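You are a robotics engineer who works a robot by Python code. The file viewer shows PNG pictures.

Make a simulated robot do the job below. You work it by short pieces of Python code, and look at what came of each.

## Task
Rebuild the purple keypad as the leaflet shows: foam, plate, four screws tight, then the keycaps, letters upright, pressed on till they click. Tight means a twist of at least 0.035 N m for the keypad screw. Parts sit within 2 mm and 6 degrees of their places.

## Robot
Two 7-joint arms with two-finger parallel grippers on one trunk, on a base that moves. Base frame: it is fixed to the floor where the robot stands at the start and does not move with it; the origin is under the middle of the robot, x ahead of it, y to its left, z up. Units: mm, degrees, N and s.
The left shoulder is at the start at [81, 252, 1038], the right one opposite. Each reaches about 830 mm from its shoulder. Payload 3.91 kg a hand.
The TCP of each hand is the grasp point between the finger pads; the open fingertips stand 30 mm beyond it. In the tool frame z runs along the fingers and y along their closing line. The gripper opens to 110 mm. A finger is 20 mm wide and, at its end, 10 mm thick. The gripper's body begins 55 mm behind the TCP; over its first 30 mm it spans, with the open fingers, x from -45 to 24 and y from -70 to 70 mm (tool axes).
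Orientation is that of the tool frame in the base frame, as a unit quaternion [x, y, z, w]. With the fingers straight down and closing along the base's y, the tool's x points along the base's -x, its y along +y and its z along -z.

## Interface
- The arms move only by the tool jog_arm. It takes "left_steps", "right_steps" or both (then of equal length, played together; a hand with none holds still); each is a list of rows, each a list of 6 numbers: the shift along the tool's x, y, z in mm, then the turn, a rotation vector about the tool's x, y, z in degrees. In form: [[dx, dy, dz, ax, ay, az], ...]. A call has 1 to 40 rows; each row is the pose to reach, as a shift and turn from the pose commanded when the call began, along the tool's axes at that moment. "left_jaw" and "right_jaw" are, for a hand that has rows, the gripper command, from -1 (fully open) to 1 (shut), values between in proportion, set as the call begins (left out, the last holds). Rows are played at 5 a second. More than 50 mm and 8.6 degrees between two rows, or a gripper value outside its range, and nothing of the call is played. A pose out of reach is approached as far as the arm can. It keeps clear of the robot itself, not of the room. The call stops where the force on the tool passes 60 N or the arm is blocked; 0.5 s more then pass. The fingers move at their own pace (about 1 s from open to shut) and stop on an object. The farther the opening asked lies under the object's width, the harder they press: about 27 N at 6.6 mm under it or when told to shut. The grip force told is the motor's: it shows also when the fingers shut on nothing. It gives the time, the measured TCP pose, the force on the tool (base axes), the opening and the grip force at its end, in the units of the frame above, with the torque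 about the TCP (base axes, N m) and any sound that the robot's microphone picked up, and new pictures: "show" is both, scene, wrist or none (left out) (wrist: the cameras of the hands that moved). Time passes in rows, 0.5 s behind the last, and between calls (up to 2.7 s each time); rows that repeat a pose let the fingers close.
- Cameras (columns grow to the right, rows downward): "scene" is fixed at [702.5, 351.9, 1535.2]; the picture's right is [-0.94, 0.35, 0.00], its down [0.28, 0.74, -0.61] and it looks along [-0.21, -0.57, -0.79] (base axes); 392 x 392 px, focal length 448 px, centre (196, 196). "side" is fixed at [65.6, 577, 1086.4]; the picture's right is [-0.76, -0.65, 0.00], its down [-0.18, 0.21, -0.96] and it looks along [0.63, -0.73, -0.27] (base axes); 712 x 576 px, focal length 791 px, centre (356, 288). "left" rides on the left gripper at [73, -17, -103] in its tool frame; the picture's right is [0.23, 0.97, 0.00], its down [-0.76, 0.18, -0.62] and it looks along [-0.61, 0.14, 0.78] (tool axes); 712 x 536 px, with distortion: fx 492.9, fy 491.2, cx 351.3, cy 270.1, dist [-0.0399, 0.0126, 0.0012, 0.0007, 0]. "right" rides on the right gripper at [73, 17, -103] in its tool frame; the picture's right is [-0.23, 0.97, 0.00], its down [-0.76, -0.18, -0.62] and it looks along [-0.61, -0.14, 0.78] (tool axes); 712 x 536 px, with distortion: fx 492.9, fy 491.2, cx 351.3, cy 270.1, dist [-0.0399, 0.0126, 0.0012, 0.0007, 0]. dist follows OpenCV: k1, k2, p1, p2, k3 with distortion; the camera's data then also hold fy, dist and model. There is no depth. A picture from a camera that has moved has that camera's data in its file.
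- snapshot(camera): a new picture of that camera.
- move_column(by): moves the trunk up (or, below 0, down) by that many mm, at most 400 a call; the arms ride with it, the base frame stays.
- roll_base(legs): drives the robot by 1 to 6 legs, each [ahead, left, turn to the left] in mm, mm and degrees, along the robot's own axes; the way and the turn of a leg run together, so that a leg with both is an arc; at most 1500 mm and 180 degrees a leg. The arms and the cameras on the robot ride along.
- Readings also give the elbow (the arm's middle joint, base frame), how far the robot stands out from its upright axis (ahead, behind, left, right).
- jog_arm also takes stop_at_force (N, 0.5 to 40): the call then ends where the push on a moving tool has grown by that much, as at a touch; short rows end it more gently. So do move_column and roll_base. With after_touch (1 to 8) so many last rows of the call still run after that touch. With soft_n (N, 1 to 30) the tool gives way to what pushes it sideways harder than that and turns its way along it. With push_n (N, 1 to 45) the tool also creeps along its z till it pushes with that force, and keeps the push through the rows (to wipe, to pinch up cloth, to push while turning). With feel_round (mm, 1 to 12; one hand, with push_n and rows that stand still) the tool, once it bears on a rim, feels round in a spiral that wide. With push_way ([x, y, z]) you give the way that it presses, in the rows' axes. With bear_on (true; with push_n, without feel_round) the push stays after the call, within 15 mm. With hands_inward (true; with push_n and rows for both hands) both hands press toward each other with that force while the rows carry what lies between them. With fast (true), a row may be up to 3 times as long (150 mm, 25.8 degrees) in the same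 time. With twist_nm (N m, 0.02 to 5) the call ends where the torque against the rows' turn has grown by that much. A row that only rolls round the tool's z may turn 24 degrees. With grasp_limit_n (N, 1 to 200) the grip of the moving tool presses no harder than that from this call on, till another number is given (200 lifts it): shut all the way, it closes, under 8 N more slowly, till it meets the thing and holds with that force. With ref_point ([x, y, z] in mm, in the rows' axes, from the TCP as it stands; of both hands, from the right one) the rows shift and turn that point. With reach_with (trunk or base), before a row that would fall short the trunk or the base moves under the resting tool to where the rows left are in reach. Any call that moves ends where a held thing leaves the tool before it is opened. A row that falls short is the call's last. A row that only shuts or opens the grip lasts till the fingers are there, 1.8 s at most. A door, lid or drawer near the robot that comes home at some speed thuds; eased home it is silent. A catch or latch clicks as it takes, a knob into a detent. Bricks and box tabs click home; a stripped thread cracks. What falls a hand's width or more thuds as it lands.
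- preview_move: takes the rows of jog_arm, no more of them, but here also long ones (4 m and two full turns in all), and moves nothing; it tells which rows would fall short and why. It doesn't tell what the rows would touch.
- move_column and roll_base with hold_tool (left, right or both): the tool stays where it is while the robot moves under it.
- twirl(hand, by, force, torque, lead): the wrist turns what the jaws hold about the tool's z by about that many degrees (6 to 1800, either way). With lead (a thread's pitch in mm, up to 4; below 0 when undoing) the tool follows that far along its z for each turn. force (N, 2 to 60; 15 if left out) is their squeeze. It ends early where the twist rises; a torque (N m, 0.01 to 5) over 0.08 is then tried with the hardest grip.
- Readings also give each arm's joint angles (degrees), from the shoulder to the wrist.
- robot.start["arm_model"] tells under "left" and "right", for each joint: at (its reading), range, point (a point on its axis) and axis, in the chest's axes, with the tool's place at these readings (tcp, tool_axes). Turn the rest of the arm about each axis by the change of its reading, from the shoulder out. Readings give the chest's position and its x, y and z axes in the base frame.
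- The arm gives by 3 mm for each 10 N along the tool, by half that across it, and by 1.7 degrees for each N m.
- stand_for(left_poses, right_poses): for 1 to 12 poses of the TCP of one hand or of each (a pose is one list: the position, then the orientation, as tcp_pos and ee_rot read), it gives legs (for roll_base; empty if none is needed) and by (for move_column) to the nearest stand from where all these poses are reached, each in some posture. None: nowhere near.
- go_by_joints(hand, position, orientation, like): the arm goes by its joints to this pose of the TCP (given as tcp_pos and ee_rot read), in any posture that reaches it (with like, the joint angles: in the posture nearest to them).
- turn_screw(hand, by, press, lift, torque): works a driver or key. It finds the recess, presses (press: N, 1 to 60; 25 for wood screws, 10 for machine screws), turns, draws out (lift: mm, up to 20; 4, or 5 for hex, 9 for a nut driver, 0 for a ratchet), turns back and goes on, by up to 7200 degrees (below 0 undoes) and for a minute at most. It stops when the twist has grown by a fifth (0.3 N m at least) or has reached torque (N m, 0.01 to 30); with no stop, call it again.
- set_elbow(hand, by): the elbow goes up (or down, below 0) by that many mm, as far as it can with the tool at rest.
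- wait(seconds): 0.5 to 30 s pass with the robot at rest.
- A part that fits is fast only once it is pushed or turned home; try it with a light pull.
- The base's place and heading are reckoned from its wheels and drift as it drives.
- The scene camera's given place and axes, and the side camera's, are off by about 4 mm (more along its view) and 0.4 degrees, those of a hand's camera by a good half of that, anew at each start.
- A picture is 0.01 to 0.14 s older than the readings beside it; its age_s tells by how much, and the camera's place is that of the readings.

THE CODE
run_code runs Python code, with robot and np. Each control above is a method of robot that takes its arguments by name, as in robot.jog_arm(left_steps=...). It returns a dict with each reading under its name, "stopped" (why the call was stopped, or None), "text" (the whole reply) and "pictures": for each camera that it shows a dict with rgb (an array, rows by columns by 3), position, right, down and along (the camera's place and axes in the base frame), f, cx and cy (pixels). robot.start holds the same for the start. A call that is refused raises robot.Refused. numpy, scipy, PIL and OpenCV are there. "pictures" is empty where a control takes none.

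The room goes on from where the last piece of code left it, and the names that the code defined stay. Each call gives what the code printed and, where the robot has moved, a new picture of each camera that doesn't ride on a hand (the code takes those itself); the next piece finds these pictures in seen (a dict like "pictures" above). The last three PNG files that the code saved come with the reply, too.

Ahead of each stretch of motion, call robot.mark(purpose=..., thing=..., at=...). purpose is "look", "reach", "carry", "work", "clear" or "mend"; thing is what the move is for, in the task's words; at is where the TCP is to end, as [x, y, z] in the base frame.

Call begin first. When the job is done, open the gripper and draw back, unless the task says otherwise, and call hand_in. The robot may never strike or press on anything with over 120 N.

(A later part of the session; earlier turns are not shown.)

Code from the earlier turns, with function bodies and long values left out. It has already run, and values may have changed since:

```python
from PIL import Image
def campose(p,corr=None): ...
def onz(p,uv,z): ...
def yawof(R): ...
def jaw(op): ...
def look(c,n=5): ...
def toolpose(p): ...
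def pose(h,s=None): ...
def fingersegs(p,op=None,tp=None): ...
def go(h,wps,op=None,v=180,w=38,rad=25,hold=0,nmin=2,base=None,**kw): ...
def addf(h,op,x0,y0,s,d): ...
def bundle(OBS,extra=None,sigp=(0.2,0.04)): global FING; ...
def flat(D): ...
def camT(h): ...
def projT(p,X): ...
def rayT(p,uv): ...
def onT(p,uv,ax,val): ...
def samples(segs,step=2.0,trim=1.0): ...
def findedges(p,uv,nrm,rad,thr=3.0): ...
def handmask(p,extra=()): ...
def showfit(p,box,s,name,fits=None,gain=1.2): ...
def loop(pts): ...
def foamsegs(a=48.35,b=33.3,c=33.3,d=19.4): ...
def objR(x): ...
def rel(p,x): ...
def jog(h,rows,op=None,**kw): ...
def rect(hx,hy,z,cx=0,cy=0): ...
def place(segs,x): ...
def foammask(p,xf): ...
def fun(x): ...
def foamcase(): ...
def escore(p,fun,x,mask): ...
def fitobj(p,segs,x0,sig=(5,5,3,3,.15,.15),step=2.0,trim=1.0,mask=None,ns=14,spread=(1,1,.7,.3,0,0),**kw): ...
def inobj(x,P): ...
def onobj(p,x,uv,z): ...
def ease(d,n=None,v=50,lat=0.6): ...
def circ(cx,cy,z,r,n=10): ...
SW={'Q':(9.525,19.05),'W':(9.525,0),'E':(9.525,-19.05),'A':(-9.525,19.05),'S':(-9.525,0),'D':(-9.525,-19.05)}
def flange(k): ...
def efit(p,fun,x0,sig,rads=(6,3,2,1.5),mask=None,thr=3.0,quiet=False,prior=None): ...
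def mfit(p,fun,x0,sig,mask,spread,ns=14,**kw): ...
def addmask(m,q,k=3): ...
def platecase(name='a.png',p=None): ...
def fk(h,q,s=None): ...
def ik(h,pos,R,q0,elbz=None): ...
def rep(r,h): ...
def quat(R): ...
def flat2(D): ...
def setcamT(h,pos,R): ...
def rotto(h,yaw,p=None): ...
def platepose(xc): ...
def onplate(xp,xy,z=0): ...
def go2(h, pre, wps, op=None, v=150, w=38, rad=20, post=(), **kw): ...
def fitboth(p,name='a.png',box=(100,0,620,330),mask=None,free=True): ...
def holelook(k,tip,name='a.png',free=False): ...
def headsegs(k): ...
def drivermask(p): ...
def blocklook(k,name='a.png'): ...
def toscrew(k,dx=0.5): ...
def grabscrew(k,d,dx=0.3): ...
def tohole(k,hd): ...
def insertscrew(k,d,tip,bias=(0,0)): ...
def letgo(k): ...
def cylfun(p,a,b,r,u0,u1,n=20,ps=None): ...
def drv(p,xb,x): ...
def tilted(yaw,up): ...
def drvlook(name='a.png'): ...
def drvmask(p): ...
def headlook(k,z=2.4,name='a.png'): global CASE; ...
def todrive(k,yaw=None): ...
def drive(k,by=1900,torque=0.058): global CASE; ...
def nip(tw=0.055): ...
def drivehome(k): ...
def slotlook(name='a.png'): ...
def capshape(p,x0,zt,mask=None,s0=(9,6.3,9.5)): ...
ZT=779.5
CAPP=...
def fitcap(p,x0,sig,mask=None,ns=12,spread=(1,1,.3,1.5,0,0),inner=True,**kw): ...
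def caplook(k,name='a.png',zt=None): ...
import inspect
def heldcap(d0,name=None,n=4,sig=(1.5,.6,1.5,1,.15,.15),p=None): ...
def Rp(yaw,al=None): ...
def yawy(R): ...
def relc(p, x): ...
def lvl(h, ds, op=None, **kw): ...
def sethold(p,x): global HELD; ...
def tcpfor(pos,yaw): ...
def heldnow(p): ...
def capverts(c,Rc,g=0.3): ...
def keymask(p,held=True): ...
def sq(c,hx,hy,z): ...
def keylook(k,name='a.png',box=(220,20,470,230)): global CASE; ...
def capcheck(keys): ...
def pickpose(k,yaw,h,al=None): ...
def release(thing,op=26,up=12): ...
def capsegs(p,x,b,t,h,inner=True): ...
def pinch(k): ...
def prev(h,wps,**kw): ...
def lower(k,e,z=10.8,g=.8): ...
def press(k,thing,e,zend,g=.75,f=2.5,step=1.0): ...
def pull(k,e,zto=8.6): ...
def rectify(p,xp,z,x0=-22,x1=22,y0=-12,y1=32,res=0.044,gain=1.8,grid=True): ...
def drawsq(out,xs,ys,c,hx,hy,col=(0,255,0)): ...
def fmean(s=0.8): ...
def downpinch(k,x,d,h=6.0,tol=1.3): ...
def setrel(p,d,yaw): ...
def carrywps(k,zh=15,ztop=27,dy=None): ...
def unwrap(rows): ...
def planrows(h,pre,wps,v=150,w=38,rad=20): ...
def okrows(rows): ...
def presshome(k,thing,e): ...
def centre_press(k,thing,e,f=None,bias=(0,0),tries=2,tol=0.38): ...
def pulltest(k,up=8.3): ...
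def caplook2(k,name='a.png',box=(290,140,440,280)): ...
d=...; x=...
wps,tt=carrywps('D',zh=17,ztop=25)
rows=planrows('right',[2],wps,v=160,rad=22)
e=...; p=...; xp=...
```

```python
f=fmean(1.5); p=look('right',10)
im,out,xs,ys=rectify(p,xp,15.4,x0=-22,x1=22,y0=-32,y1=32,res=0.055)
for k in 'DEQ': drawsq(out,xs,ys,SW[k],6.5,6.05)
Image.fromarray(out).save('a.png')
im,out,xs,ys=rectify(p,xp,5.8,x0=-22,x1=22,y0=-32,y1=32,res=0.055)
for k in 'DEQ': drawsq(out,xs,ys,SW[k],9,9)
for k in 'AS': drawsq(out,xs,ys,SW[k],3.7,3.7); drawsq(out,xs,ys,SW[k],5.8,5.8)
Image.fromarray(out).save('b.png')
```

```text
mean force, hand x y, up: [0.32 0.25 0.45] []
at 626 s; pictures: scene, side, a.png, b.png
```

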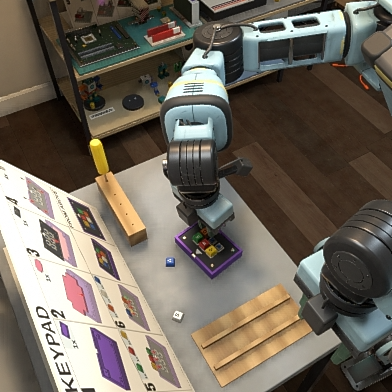

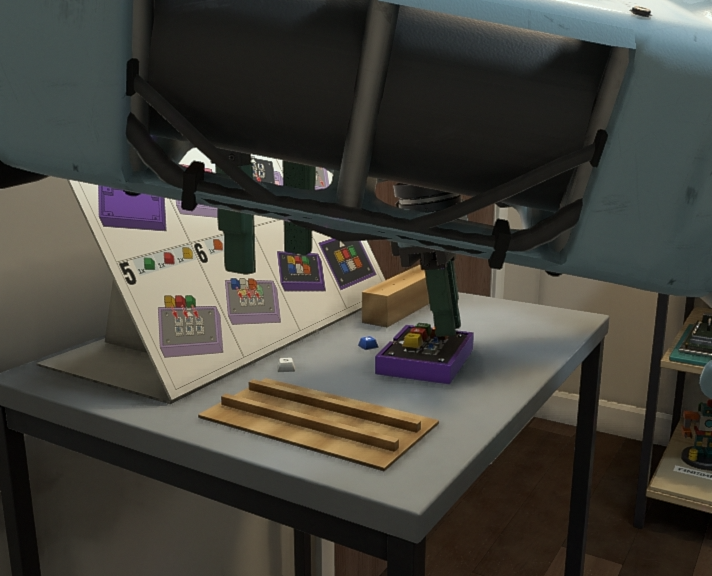

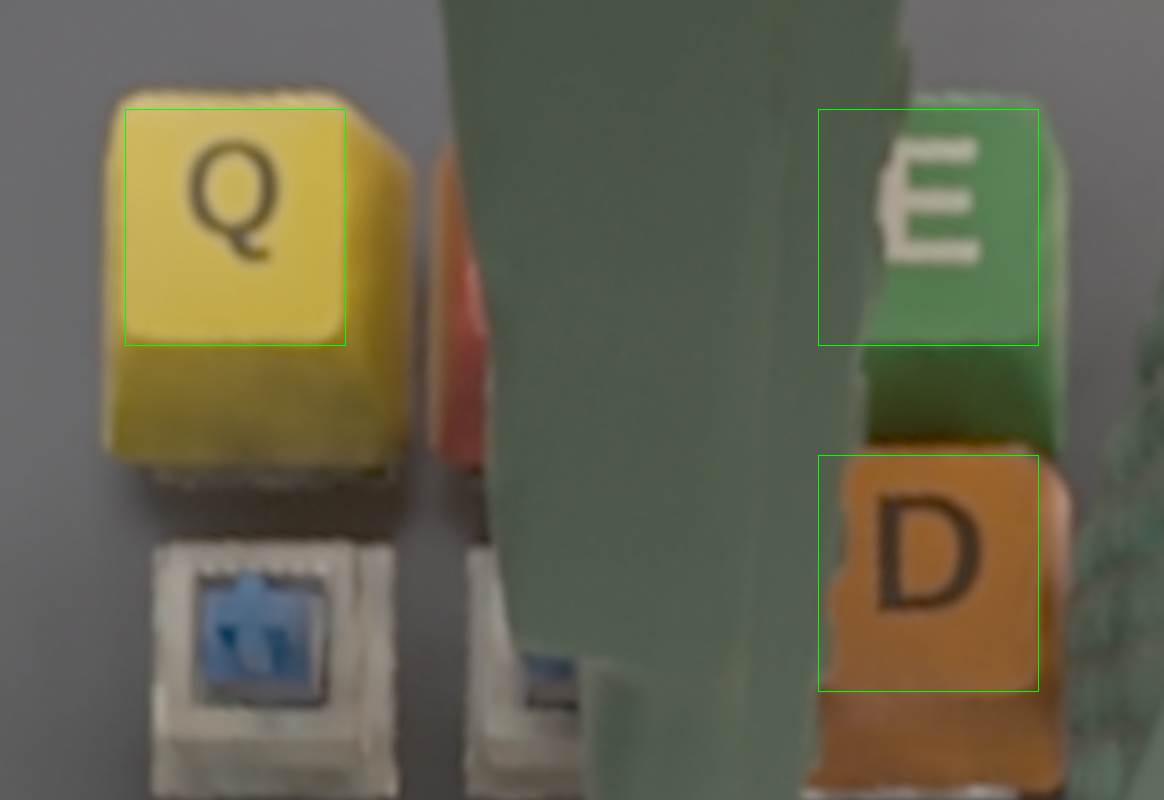

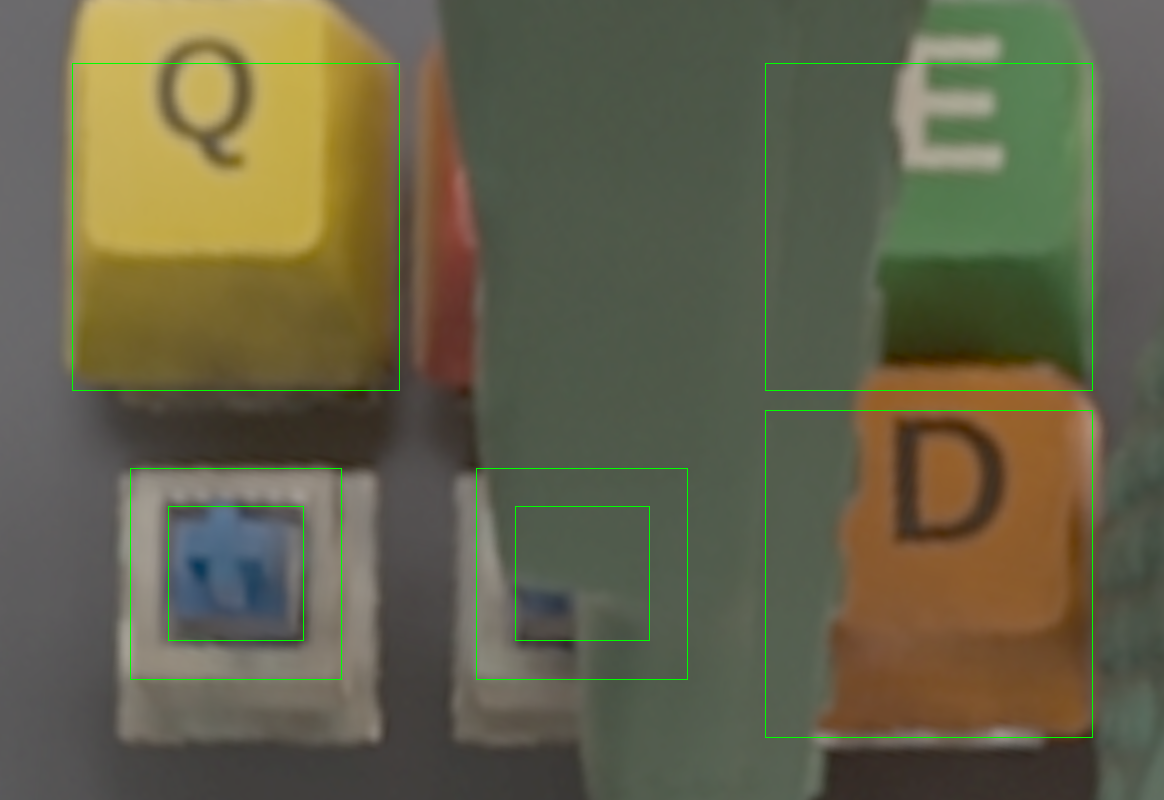

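```python
lvl('right',[[0.35,0.25,-0.8]])
p,xp,e=keylook('D'); f=fmean(1.2)
if np.abs(f[:2]).max()<0.35 and np.abs(e[:2]).max()<0.4:
    r=lvl('right',[[0,0,z] for z in (1.0,2.0,3.0,3.9,4.8,5.6,6.4)],stop_at_force=9)
    p,xp,e=keylook('D')
```

```text
t=626.6 right cam-pos [518.06 -92.27 839.42] read [518.5, -91.3, 838.4] yaw 21.05 tilt [-9.16 -3.48] F [-1.1, 0.3, 1.0] T [-0.01, 0.01, 0.04] op 14.6 gf 4.8 q [116.6, 22.0, -83.5, 88.7, 90.8, -100.7, 46.2]
   | right joints allow a turn about the tool's z of: [120.0, -210.0]
fit [524.46 -69.46 799.66  20.57  -0.08  -0.07] score 6.37 n 336 of 468 med err 0.17
TO GO (level hand axes; z = cap base over plate) [0.26 0.1  4.78] yaw 0.07 cap tilt [0.02 0.05]
mean force, hand x y, up: [0.27 0.29 0.54] []
t=629.4 right cam-pos [517.78 -91.56 837.29] read [517.5, -91.5, 836.4] yaw 21.12 tilt [-9.1  -3.31] F [-1.5, -0.4, 7.2] T [0.03, 0.05, -0.01] op 14.5 gf 4.6 q [116.3, 22.0, -83.5, 88.8, 90.5, -100.5, 46.2]
   | right joints allow a turn about the tool's z of: [120.0, -210.0]
   | heard: snap
fit [524.66 -68.73 800.14  20.63  -0.01  -0.06] score 6.43 n 315 of 468 med err 0.14
TO GO (level hand axes; z = cap base over plate) [-0.14 -0.17  2.2 ] yaw 0.07 cap tilt [-0.04 -0.12]
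at 629 s; pictures: scene, side, a.png
```

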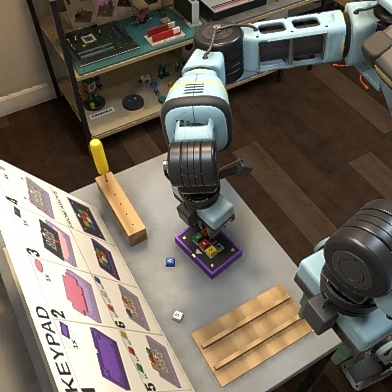

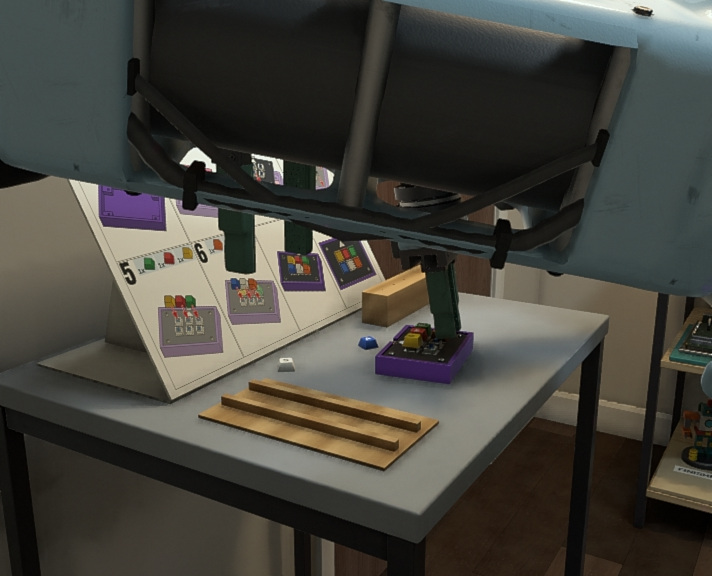

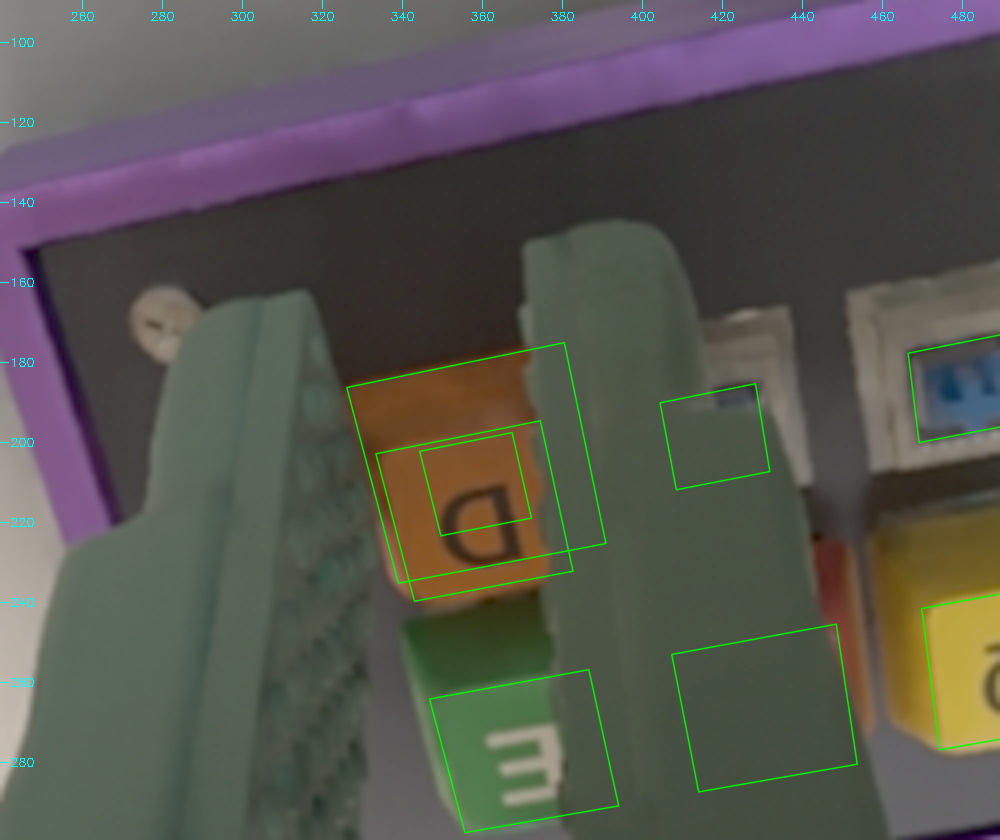

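```python
p,xp,e,f=pulltest('D',9.3)
if f[2]>0.6:
    DONE=['W','Q','E','D']
    CAPP['A']=(601.5,-65.3,-19.3)
    release('orange keycap D',up=16)
    t,R=pose('right'); tt,RR=pickpose('A',-19.3,6.0)
    rows=planrows('right',[],[(tt[0]-3,tt[1],t[2]+1,RR),(*(tt+[0,0,7]),RR)],v=150,rad=20)
    if okrows(rows):
        robot.mark(purpose='reach',thing='blue keycap A',at=tt.tolist())
        r=jog('right',rows)
        p,x,d=caplook2('A','b.png')
```

```text
t=630.5 right cam-pos [517.04 -91.38 840.32] read [518.5, -93.0, 842.4] yaw 21.02 tilt [-9.17 -3.36] F [0.1, 0.2, -0.1] T [0.0, -0.01, -0.03] op 14.1 gf 4.1 q [116.7, 22.0, -83.1, 88.9, 90.9, -101.1, 46.4]
   | right joints allow a turn about the tool's z of: [120.0, -210.0]
fit [523.99 -68.61 798.32  20.55  -0.03  -0.09] score 6.48 n 334 of 468 med err 0.15
TO GO (level hand axes; z = cap base over plate) [-0.21 -0.2   7.04] yaw 0.08 cap tilt [ 0.03 -0.06]
mean force, hand x y, up: [-0.2  -0.07 -0.82] []
t=632.3 right cam-pos [517.58 -89.41 858.64] read [519.0, -90.7, 858.5] yaw 21.04 tilt [-9.15 -3.35] F [0.9, -0.6, 0.0] T [0.03, -0.01, -0.01] op 26.3 gf 0.0 q [118.0, 21.8, -82.1, 88.7, 92.1, -102.7, 46.7]
   | right joints allow a turn about the tool's z of: [120.0, -210.0]
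preview: 9 every row is in reach
t=634.6 right cam-pos [596.01 -65.73 822.48] read [597.2, -66.7, 822.8] yaw -19.20 tilt [-9.4   3.12] F [0.1, 0.1, -0.1] T [-0.01, 0.02, 0.0] op 26.3 gf 0.1 q [115.4, 12.2, -81.8, 63.0, 89.6, -96.0, 70.1]
   | right joints allow a turn about the tool's z of: [100.0, -240.0]
fit [601.8  -65.7  778.98 -17.68   0.07  -0.01] score 3.13 n 123 of 149 med err 0.41
cap base from pinch point [-0.79  2.01 12.23  1.52]
at 635 s; pictures: scene, side, a.png, b.png
```

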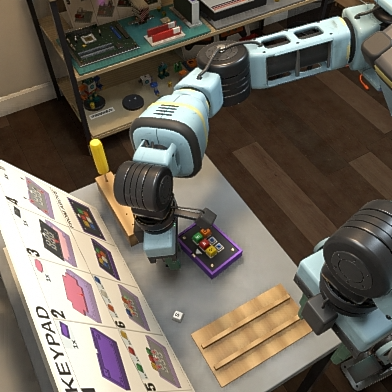

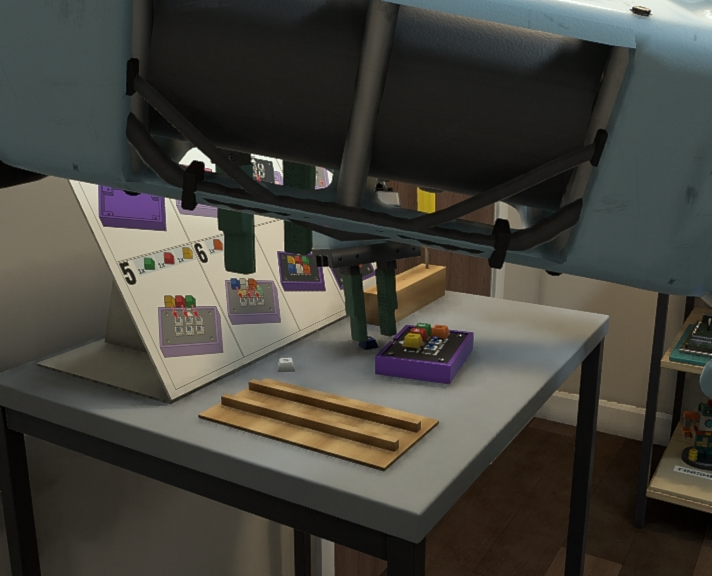

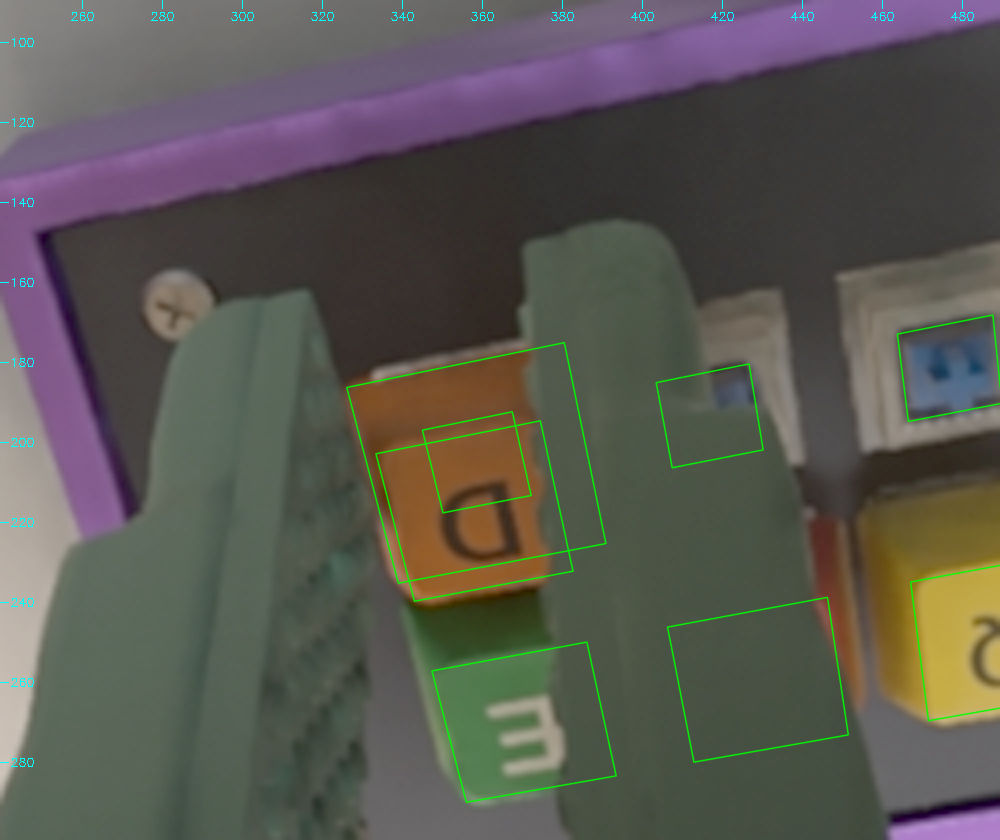

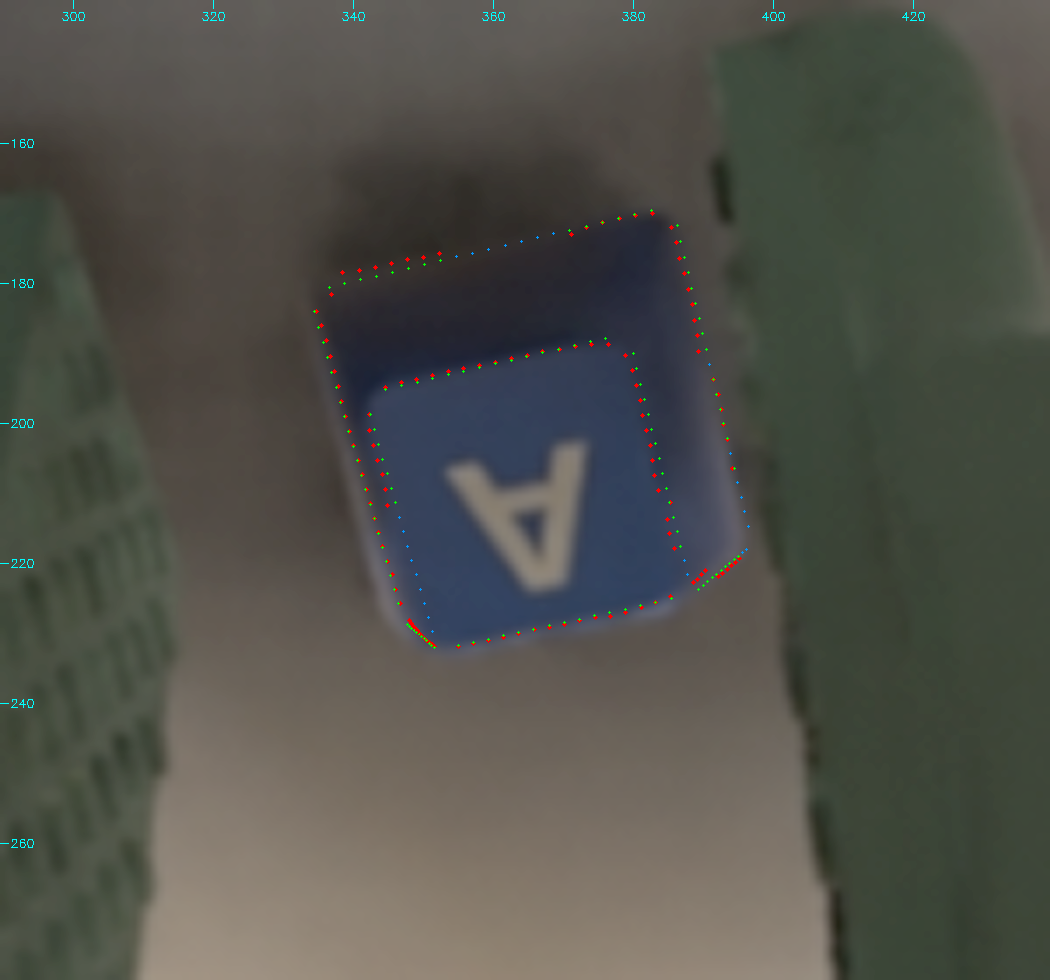

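```python
d[3]=0.9
p,x,d=downpinch('A',x,d,h=5.8,tol=1.1)
```

```text
t=635.5 right cam-pos [598.21 -63.68 815.56] read [598.8, -65.0, 817.0] yaw -18.66 tilt [-9.53  3.09] F [0.6, -0.3, -0.9] T [0.0, 0.0, 0.03] op 26.3 gf 0.0 q [115.0, 11.6, -81.9, 62.1, 89.2, -95.6, 69.2]
   | right joints allow a turn about the tool's z of: [100.0, -240.0]
fit [602.38 -65.21 778.37 -18.91   0.06   0.04] score 3.23 n 131 of 149 med err 0.28
cap base from pinch point [ 0.16 -0.04  5.91 -0.25]
t=636.9 right cam-pos [598.22 -63.57 815.66] read [598.8, -64.9, 817.2] yaw -18.66 tilt [-9.53  3.09] F [-0.3, -0.1, -0.2] T [0.02, 0.02, -0.02] op 13.8 gf 4.5 q [115.0, 11.6, -81.9, 62.1, 89.2, -95.7, 69.2]
   | right_mean force: [0.26, 0.15, 0.01]
   | right joints allow a turn about the tool's z of: [100.0, -240.0]
fit [601.99 -64.94 779.49 -18.99   0.01   0.04] score 3.56 n 50 of 149 med err 0.18
cap base from pinch point [ 0.59 -0.02  4.88 -0.34]
at 637 s; pictures: scene, side, a.png, b.png
```

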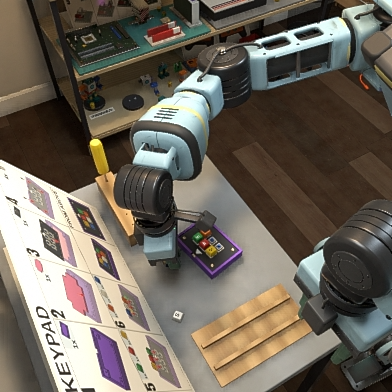

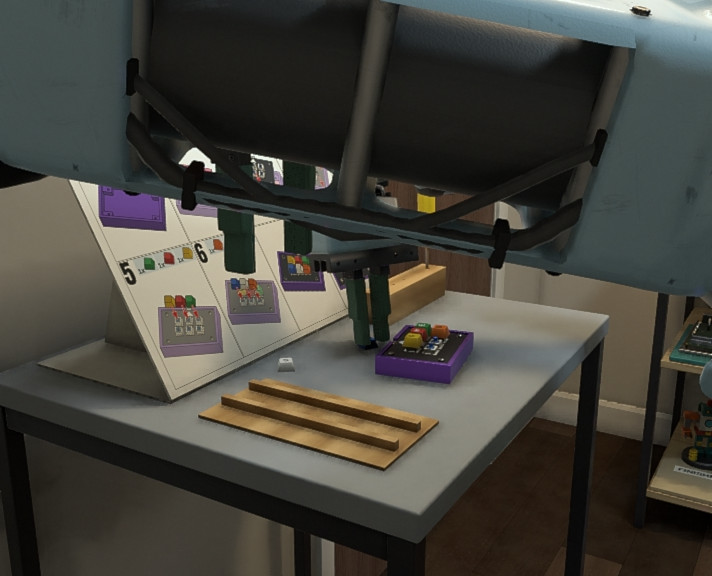

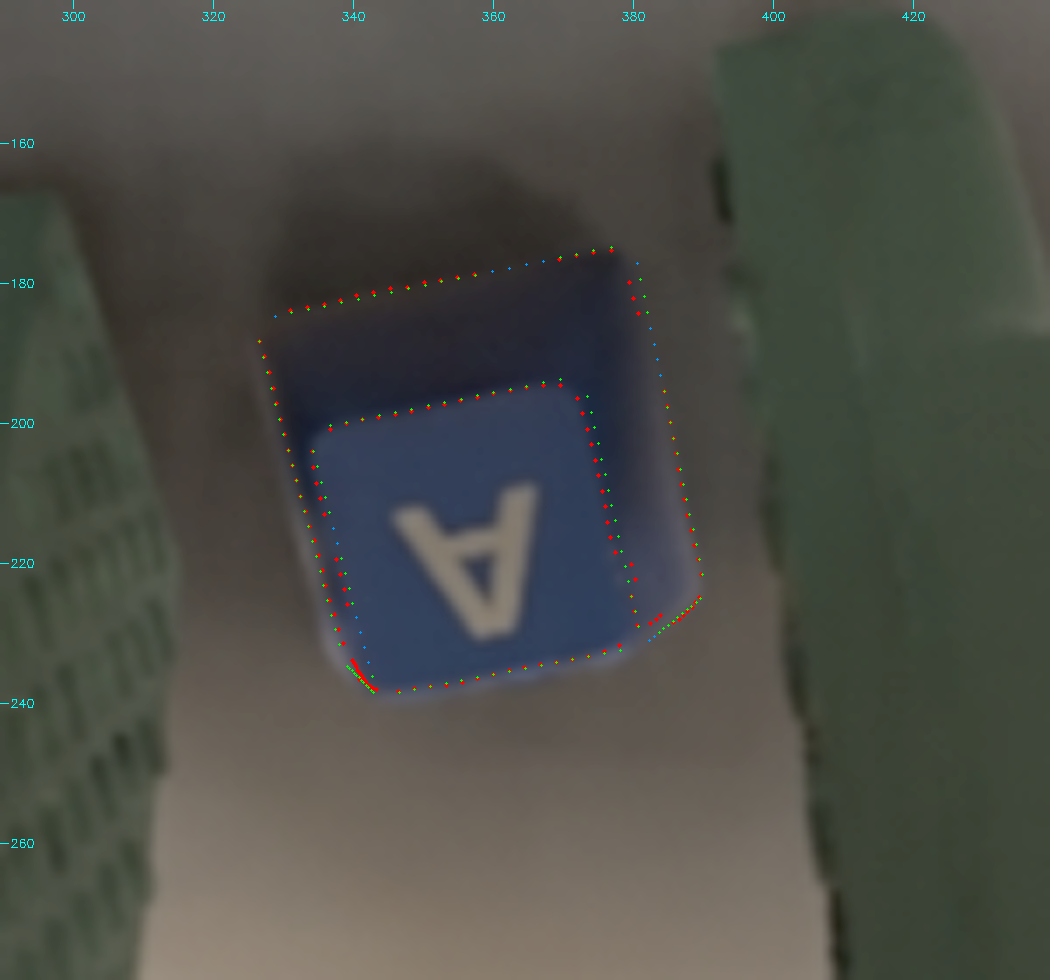

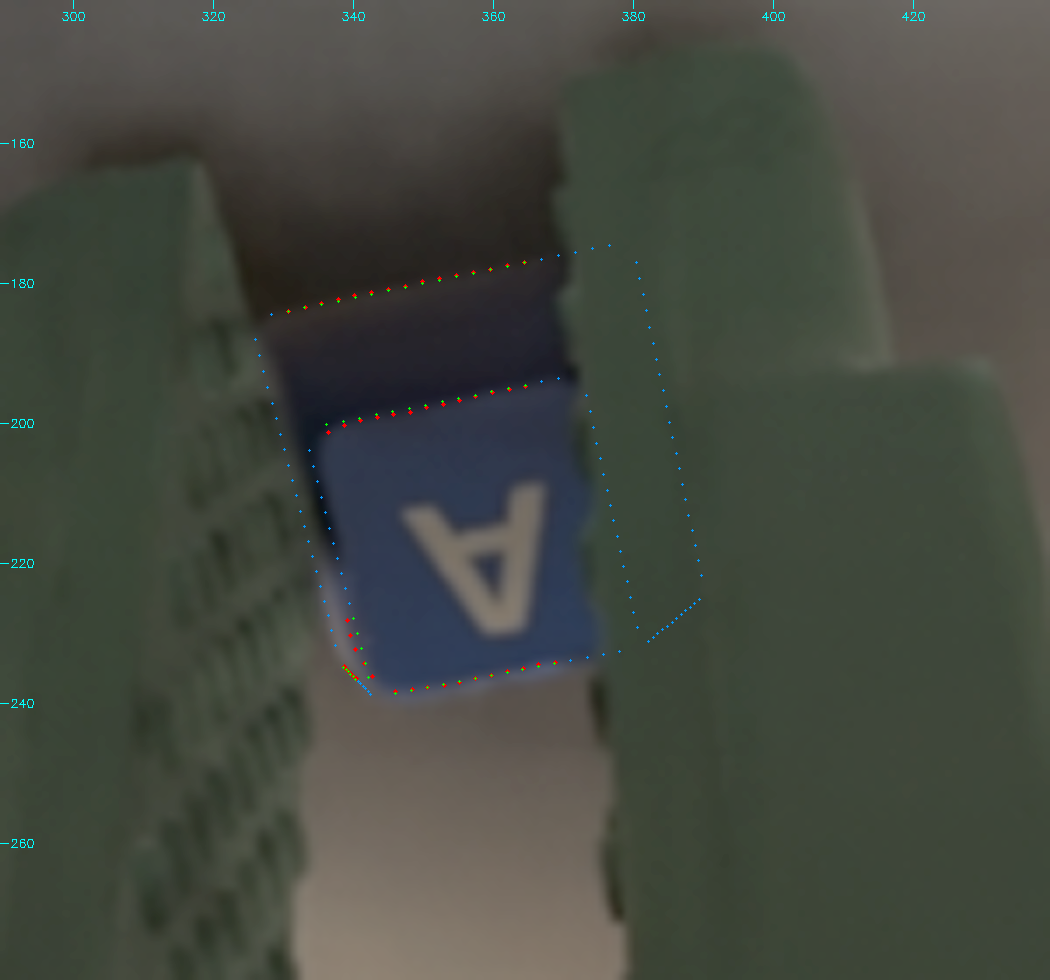

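```python
setrel(p,[-0.13,-0.02,6.4],-18.9)
wps,tt=carrywps('A',zh=18,ztop=28)
rows=planrows('right',[2],wps,v=130,rad=20)
if okrows(rows):
    robot.mark(purpose='carry',thing='blue keycap A',at=(tt-[0,0,11]).tolist())
    r=jog('right',rows)
    p,xp,e=keylook('A',box=(200,110,450,320))
```

```text
preview: 9 every row is in reach
t=639.1 right cam-pos [504.34 -55.06 852.6 ] read [504.7, -56.1, 852.9] yaw 21.02 tilt [-9.27 -3.7 ] F [-0.2, -0.6, -0.6] T [0.04, -0.01, 0.01] op 13.8 gf 4.6 q [116.8, 17.2, -81.9, 88.4, 91.4, -102.7, 50.8]
   | right joints allow a turn about the tool's z of: [120.0, -220.0]
fit [524.88 -68.09 799.55  20.44  -0.07  -0.06] score 6.08 n 338 of 468 med err 0.19
TO GO (level hand axes; z = cap base over plate) [-0.29 -0.05 17.  ] yaw -0.11 cap tilt [-0.04 -0.01]
at 639 s; pictures: scene, side, a.png
```

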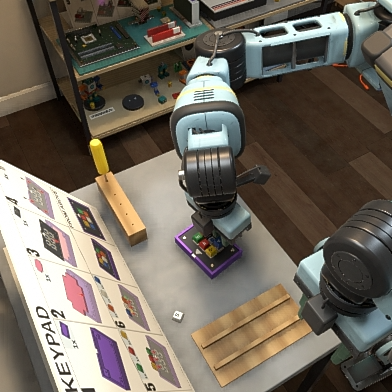

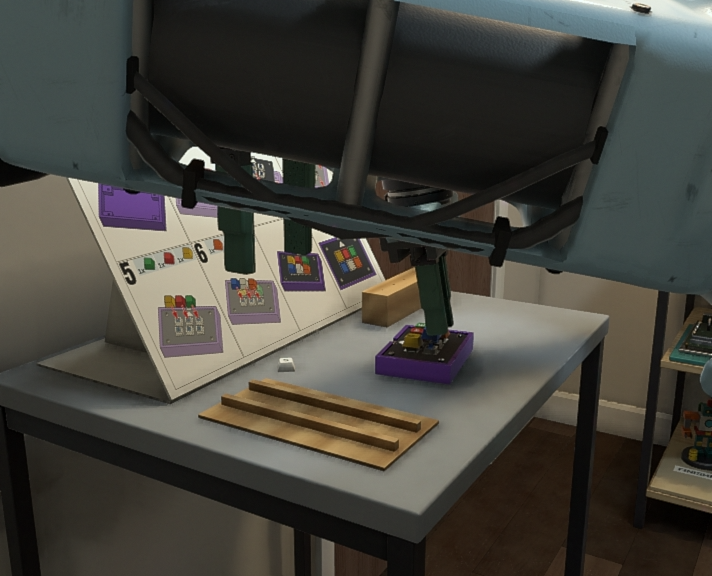

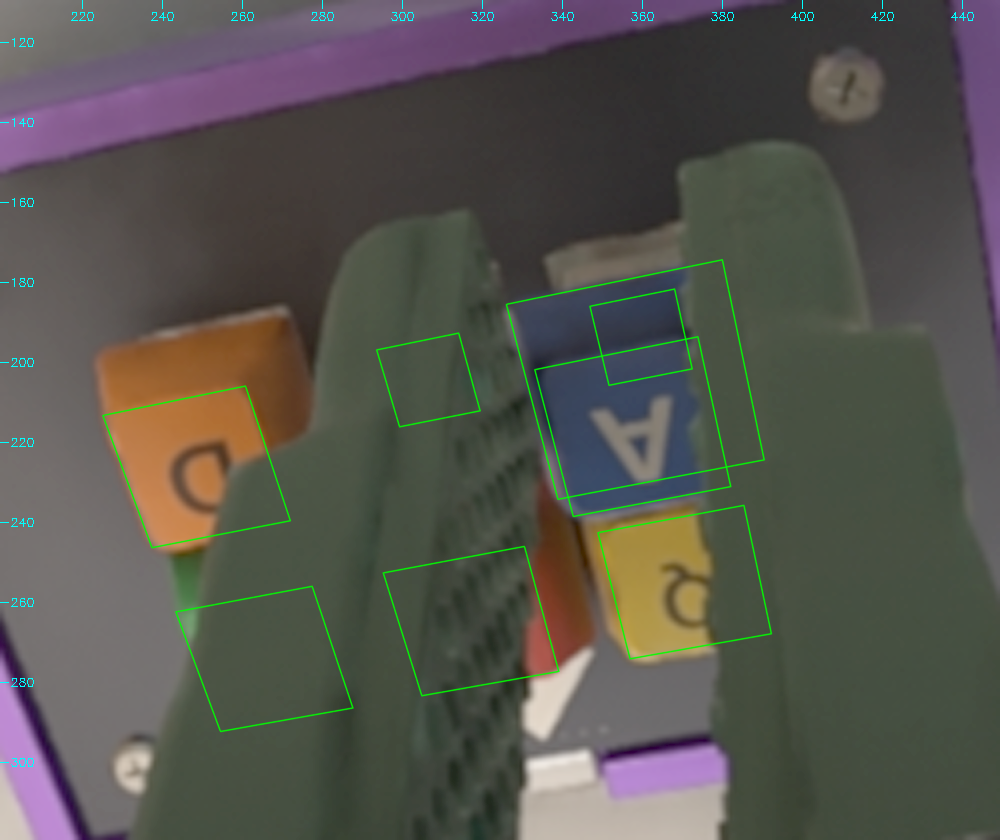

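```python
keylook.__defaults__=('a.png',(200,110,450,320))
def presshome(k,thing,e):
    t,R=pose('right'); robot.mark(purpose='work',thing=thing,at=(t-[0,0,e[2]-2.3]).tolist())
    dz=e[2]+1.2; n=int(np.ceil(dz/1.0))
    r=lvl('right',[[0,0,dz*(i+1)/n] for i in range(n)],stop_at_force=12)
    return (r,)+keylook(k)
p,xp,e=lower('A',e,z=10.5)
if np.abs(e[:2]).max()<1.0:
    p,xp,e=lower('A',e,z=7.0,g=.6); f=fmean(0.8)
    if np.abs(e[:2]).max()<1.1 and e[2]>6.0: r,p,xp,e=centre_press('A','blue keycap A',e,tol=.33)
```

```text
t=639.9 right cam-pos [502.89 -55.42 846.58] read [504.8, -55.1, 847.7] yaw 20.94 tilt [-9.4  -3.62] F [0.5, 0.4, -0.2] T [-0.02, 0.02, -0.01] op 13.8 gf 4.8 q [116.8, 17.3, -83.0, 88.4, 91.4, -101.5, 50.7]
   | right joints allow a turn about the tool's z of: [120.0, -220.0]
fit [523.42 -68.54 799.37  20.42  -0.07  -0.02] score 6.11 n 339 of 468 med err 0.17
TO GO (level hand axes; z = cap base over plate) [-0.32 -0.19 11.14] yaw -0.05 cap tilt [ 0.09 -0.07]
t=640.7 right cam-pos [503.88 -55.29 842.27] read [504.7, -56.3, 843.3] yaw 20.96 tilt [-9.4  -3.72] F [0.5, -0.1, -0.2] T [0.01, -0.03, 0.02] op 13.8 gf 4.8 q [116.5, 17.3, -83.2, 88.2, 91.1, -101.2, 50.5]
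   | right joints allow a turn about the tool's z of: [120.0, -220.0]
fit [523.86 -68.19 799.01  20.48  -0.09  -0.05] score 6.05 n 341 of 468 med err 0.19
TO GO (level hand axes; z = cap base over plate) [0.11 0.26 7.2 ] yaw -0.02 cap tilt [0.1  0.03]
mean force, hand x y, up: [ 0.16 -0.11  0.15] []
t=643.5 right cam-pos [502.78 -56.67 838.47] read [504.4, -56.3, 838.9] yaw 20.98 tilt [-9.21 -3.58] F [-0.6, 0.7, 9.4] T [0.06, -0.03, 0.01] op 13.8 gf 4.2 q [116.0, 17.3, -83.4, 88.3, 90.5, -100.8, 50.5]
   | right joints allow a turn about the tool's z of: [120.0, -220.0]
   | heard: snap, click
fit [523.2  -69.77 800.06  20.45  -0.07  -0.07] score 5.97 n 340 of 468 med err 0.18
TO GO (level hand axes; z = cap base over plate) [-0.09 -0.12  2.37] yaw -0.06 cap tilt [-0.1  -0.12]
at 644 s; pictures: scene, side, a.png
```

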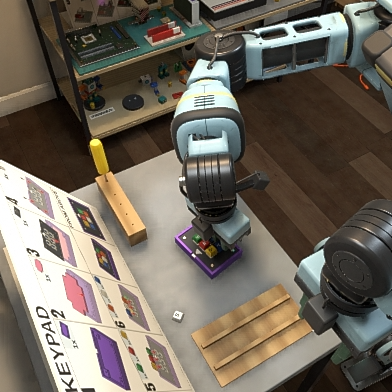

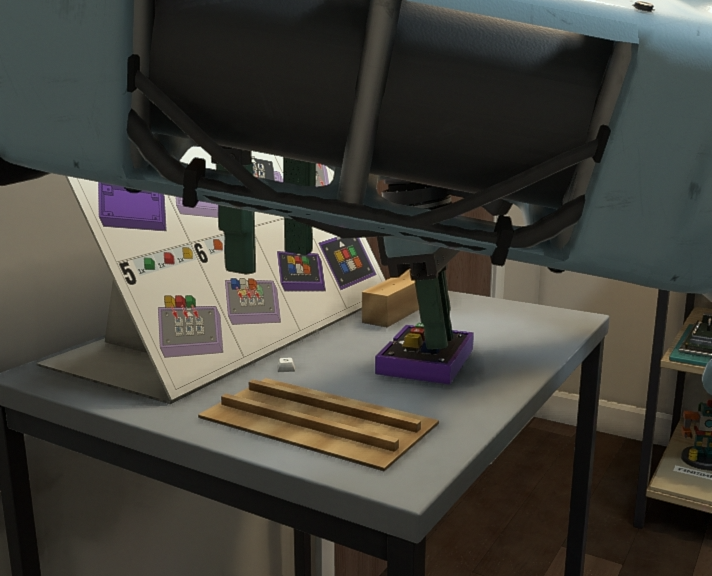

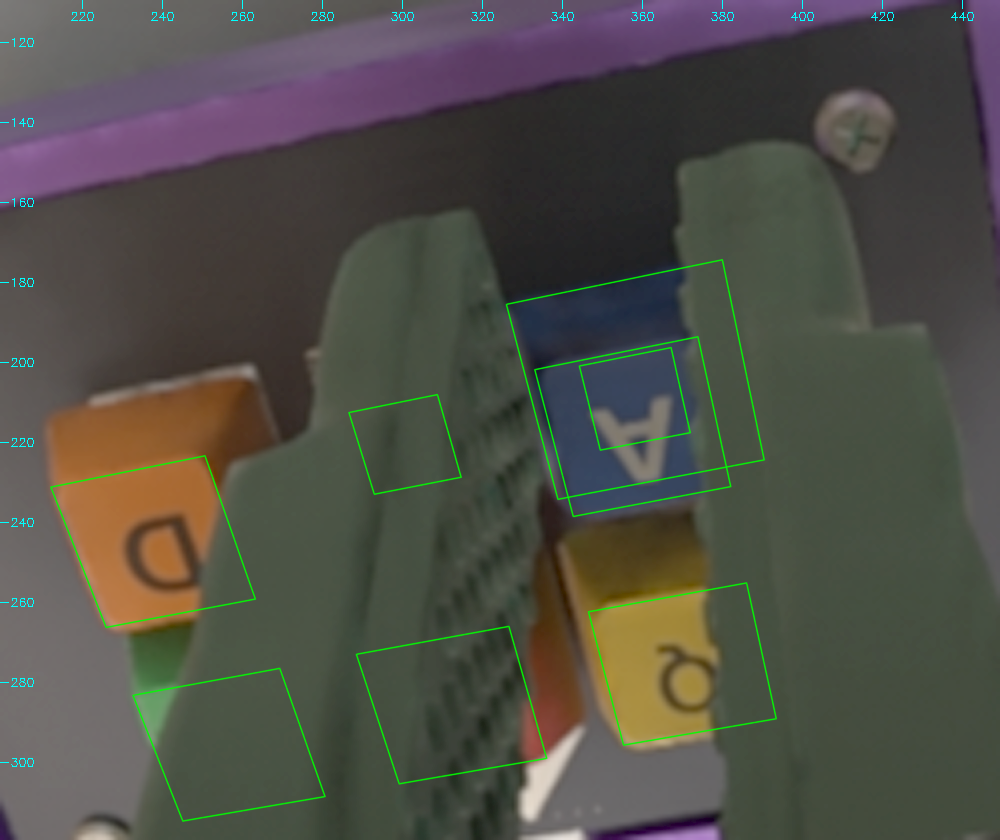

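```python
p,xp,e,f=pulltest('A',9.3)
s=look('scene',4); s2=look('side',4)
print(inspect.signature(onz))
a=onz(s2,(170,400),ZT); b=onz(s2,(345,319),ZT); print(a,b,onz(s,(166.25,340),ZT),onz(s,(92.5,215),ZT))
u=(b-a)/np.linalg.norm(b-a); cp=campose(s2)[0]; q=onz(s2,(66,180),1000.)-cp; c=cp+q*((a-cp)@u)/(q@u); print('up the left edge',c)
nL=np.cross(u,c-a); nL/=np.linalg.norm(nL); nL*=-np.sign(nL[0]); print(nL); LEAF=(a,nL)
HP=[[x,y,z] for x in(-26,26) for y in(-72,72) for z in(-55,-105)]+[[-50,y,z] for y in(-20,20) for z in(-60,-105)]+[[x,y,z] for x in(55,100) for y in(-5,40) for z in(-90,-135)]+[[48*np.cos(k),48*np.sin(k),z] for k in np.arange(0,6.3,.5) for z in(-110,-260)]
HP=np.array(HP,float)
for yaw,al in[(-41,10),(-41,-10),(49,10),(49,-10)]:
    R=Rp(yaw,al); tt=np.array([*CAPP['S'][:2],ZT+7.5])-R@np.array([np.sign(al)*10,0,30])
    print(yaw,al,'room',((HP@R.T+tt-a)@nL).min().round(1))
    t,R0=pose('right'); okrows(planrows('right',[8,20],[(tt[0]-4,tt[1]-4,t[2]+20,R),(*tt,R)]))
```

```text
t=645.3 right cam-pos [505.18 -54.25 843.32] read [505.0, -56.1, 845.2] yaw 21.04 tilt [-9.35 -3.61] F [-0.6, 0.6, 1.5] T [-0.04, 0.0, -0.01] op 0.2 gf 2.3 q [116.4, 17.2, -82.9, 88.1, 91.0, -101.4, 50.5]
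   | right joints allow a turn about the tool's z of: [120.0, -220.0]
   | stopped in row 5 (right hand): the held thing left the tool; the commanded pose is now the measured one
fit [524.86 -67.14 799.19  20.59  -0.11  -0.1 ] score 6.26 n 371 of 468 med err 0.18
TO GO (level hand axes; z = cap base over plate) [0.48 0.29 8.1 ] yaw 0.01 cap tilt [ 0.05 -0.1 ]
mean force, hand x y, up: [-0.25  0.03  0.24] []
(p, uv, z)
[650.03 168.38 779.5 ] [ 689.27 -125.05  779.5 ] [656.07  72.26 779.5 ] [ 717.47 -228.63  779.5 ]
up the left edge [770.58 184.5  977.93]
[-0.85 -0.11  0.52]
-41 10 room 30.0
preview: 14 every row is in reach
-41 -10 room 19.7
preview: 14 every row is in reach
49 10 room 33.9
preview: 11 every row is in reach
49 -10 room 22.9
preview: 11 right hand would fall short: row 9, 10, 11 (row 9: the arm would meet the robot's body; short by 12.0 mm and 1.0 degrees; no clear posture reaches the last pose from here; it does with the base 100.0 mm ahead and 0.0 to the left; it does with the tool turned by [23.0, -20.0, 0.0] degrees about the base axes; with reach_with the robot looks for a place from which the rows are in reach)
at 646 s; pictures: scene, side, a.png
```

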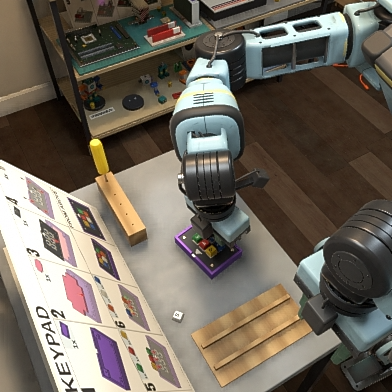

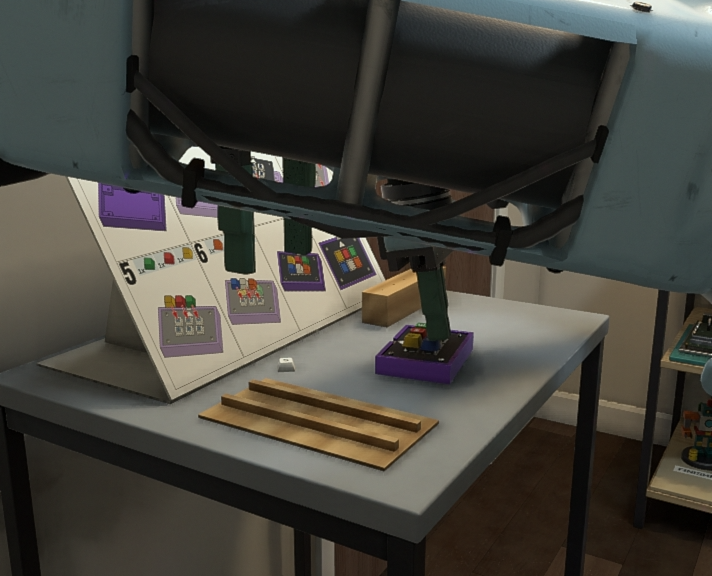

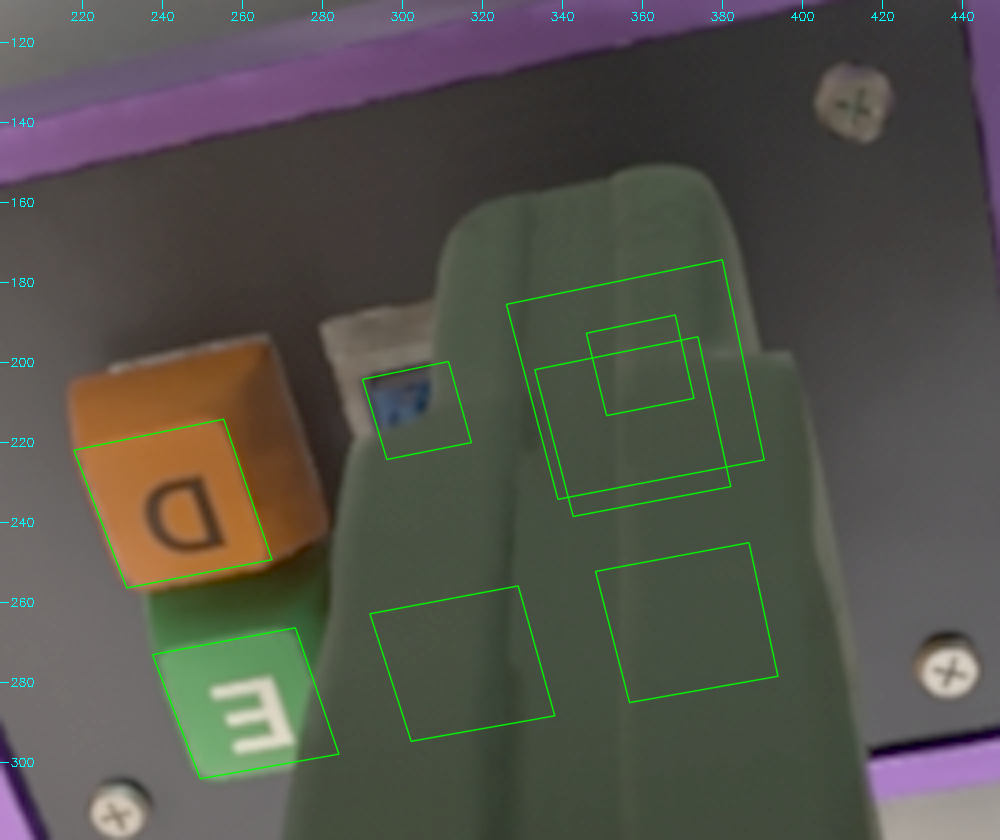

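```python
DONE=['W','Q','E','D','A']
t,R=pose('right'); robot.mark(purpose='clear',thing='blue keycap A',at=(t+[0,0,16]).tolist())
lvl('right',[[0,0,-6],[0,0,-16]])
AL=10.; CORN=np.array([10.,0,30]); caplook2.__defaults__=('a.png',(280,70,430,210)); keylook.__defaults__=('a.png',(220,50,470,260))
t,R=pose('right'); tt,RR=pickpose('S',-41,6.6)
rows=planrows('right',[],[(tt[0]-6,tt[1]-6,t[2]+2,RR),(*(tt+[0,0,7]),RR)],v=150,rad=22)
if t[2]>853 and okrows(rows):
    robot.mark(purpose='reach',thing='white keycap S',at=tt.tolist())
    r=jog('right',rows,op=26)
    p,x,d=caplook2('S')
```

```text
t=646.9 right cam-pos [504.53 -55.28 859.39] read [505.0, -55.9, 860.7] yaw 20.95 tilt [-9.28 -3.62] F [0.0, -0.8, -1.3] T [0.02, 0.0, -0.01] op 0.2 gf 21.4 q [119.1, 17.4, -83.8, 88.1, 93.6, -101.4, 50.7]
   | right joints allow a turn about the tool's z of: [120.0, -220.0]
preview: 12 every row is in reach
t=649.8 right cam-pos [626.96  36.52 824.08] read [626.5, 35.2, 824.3] yaw -41.01 tilt [ 7.55 -6.68] F [-0.1, -0.5, -0.1] T [0.01, -0.02, 0.03] op 26.0 gf 0.0 q [119.3, -7.5, -88.8, 48.3, 75.8, -89.9, 97.0]
   | right joints allow a turn about the tool's z of: [80.0, -270.0]
fit [622.84  42.04 779.8  -42.95  -0.02   0.03] score 3.54 n 139 of 149 med err 0.42
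cap base from pinch point [ 2.17  1.51 12.99 -1.94]
at 650 s; pictures: scene, side, a.png
```

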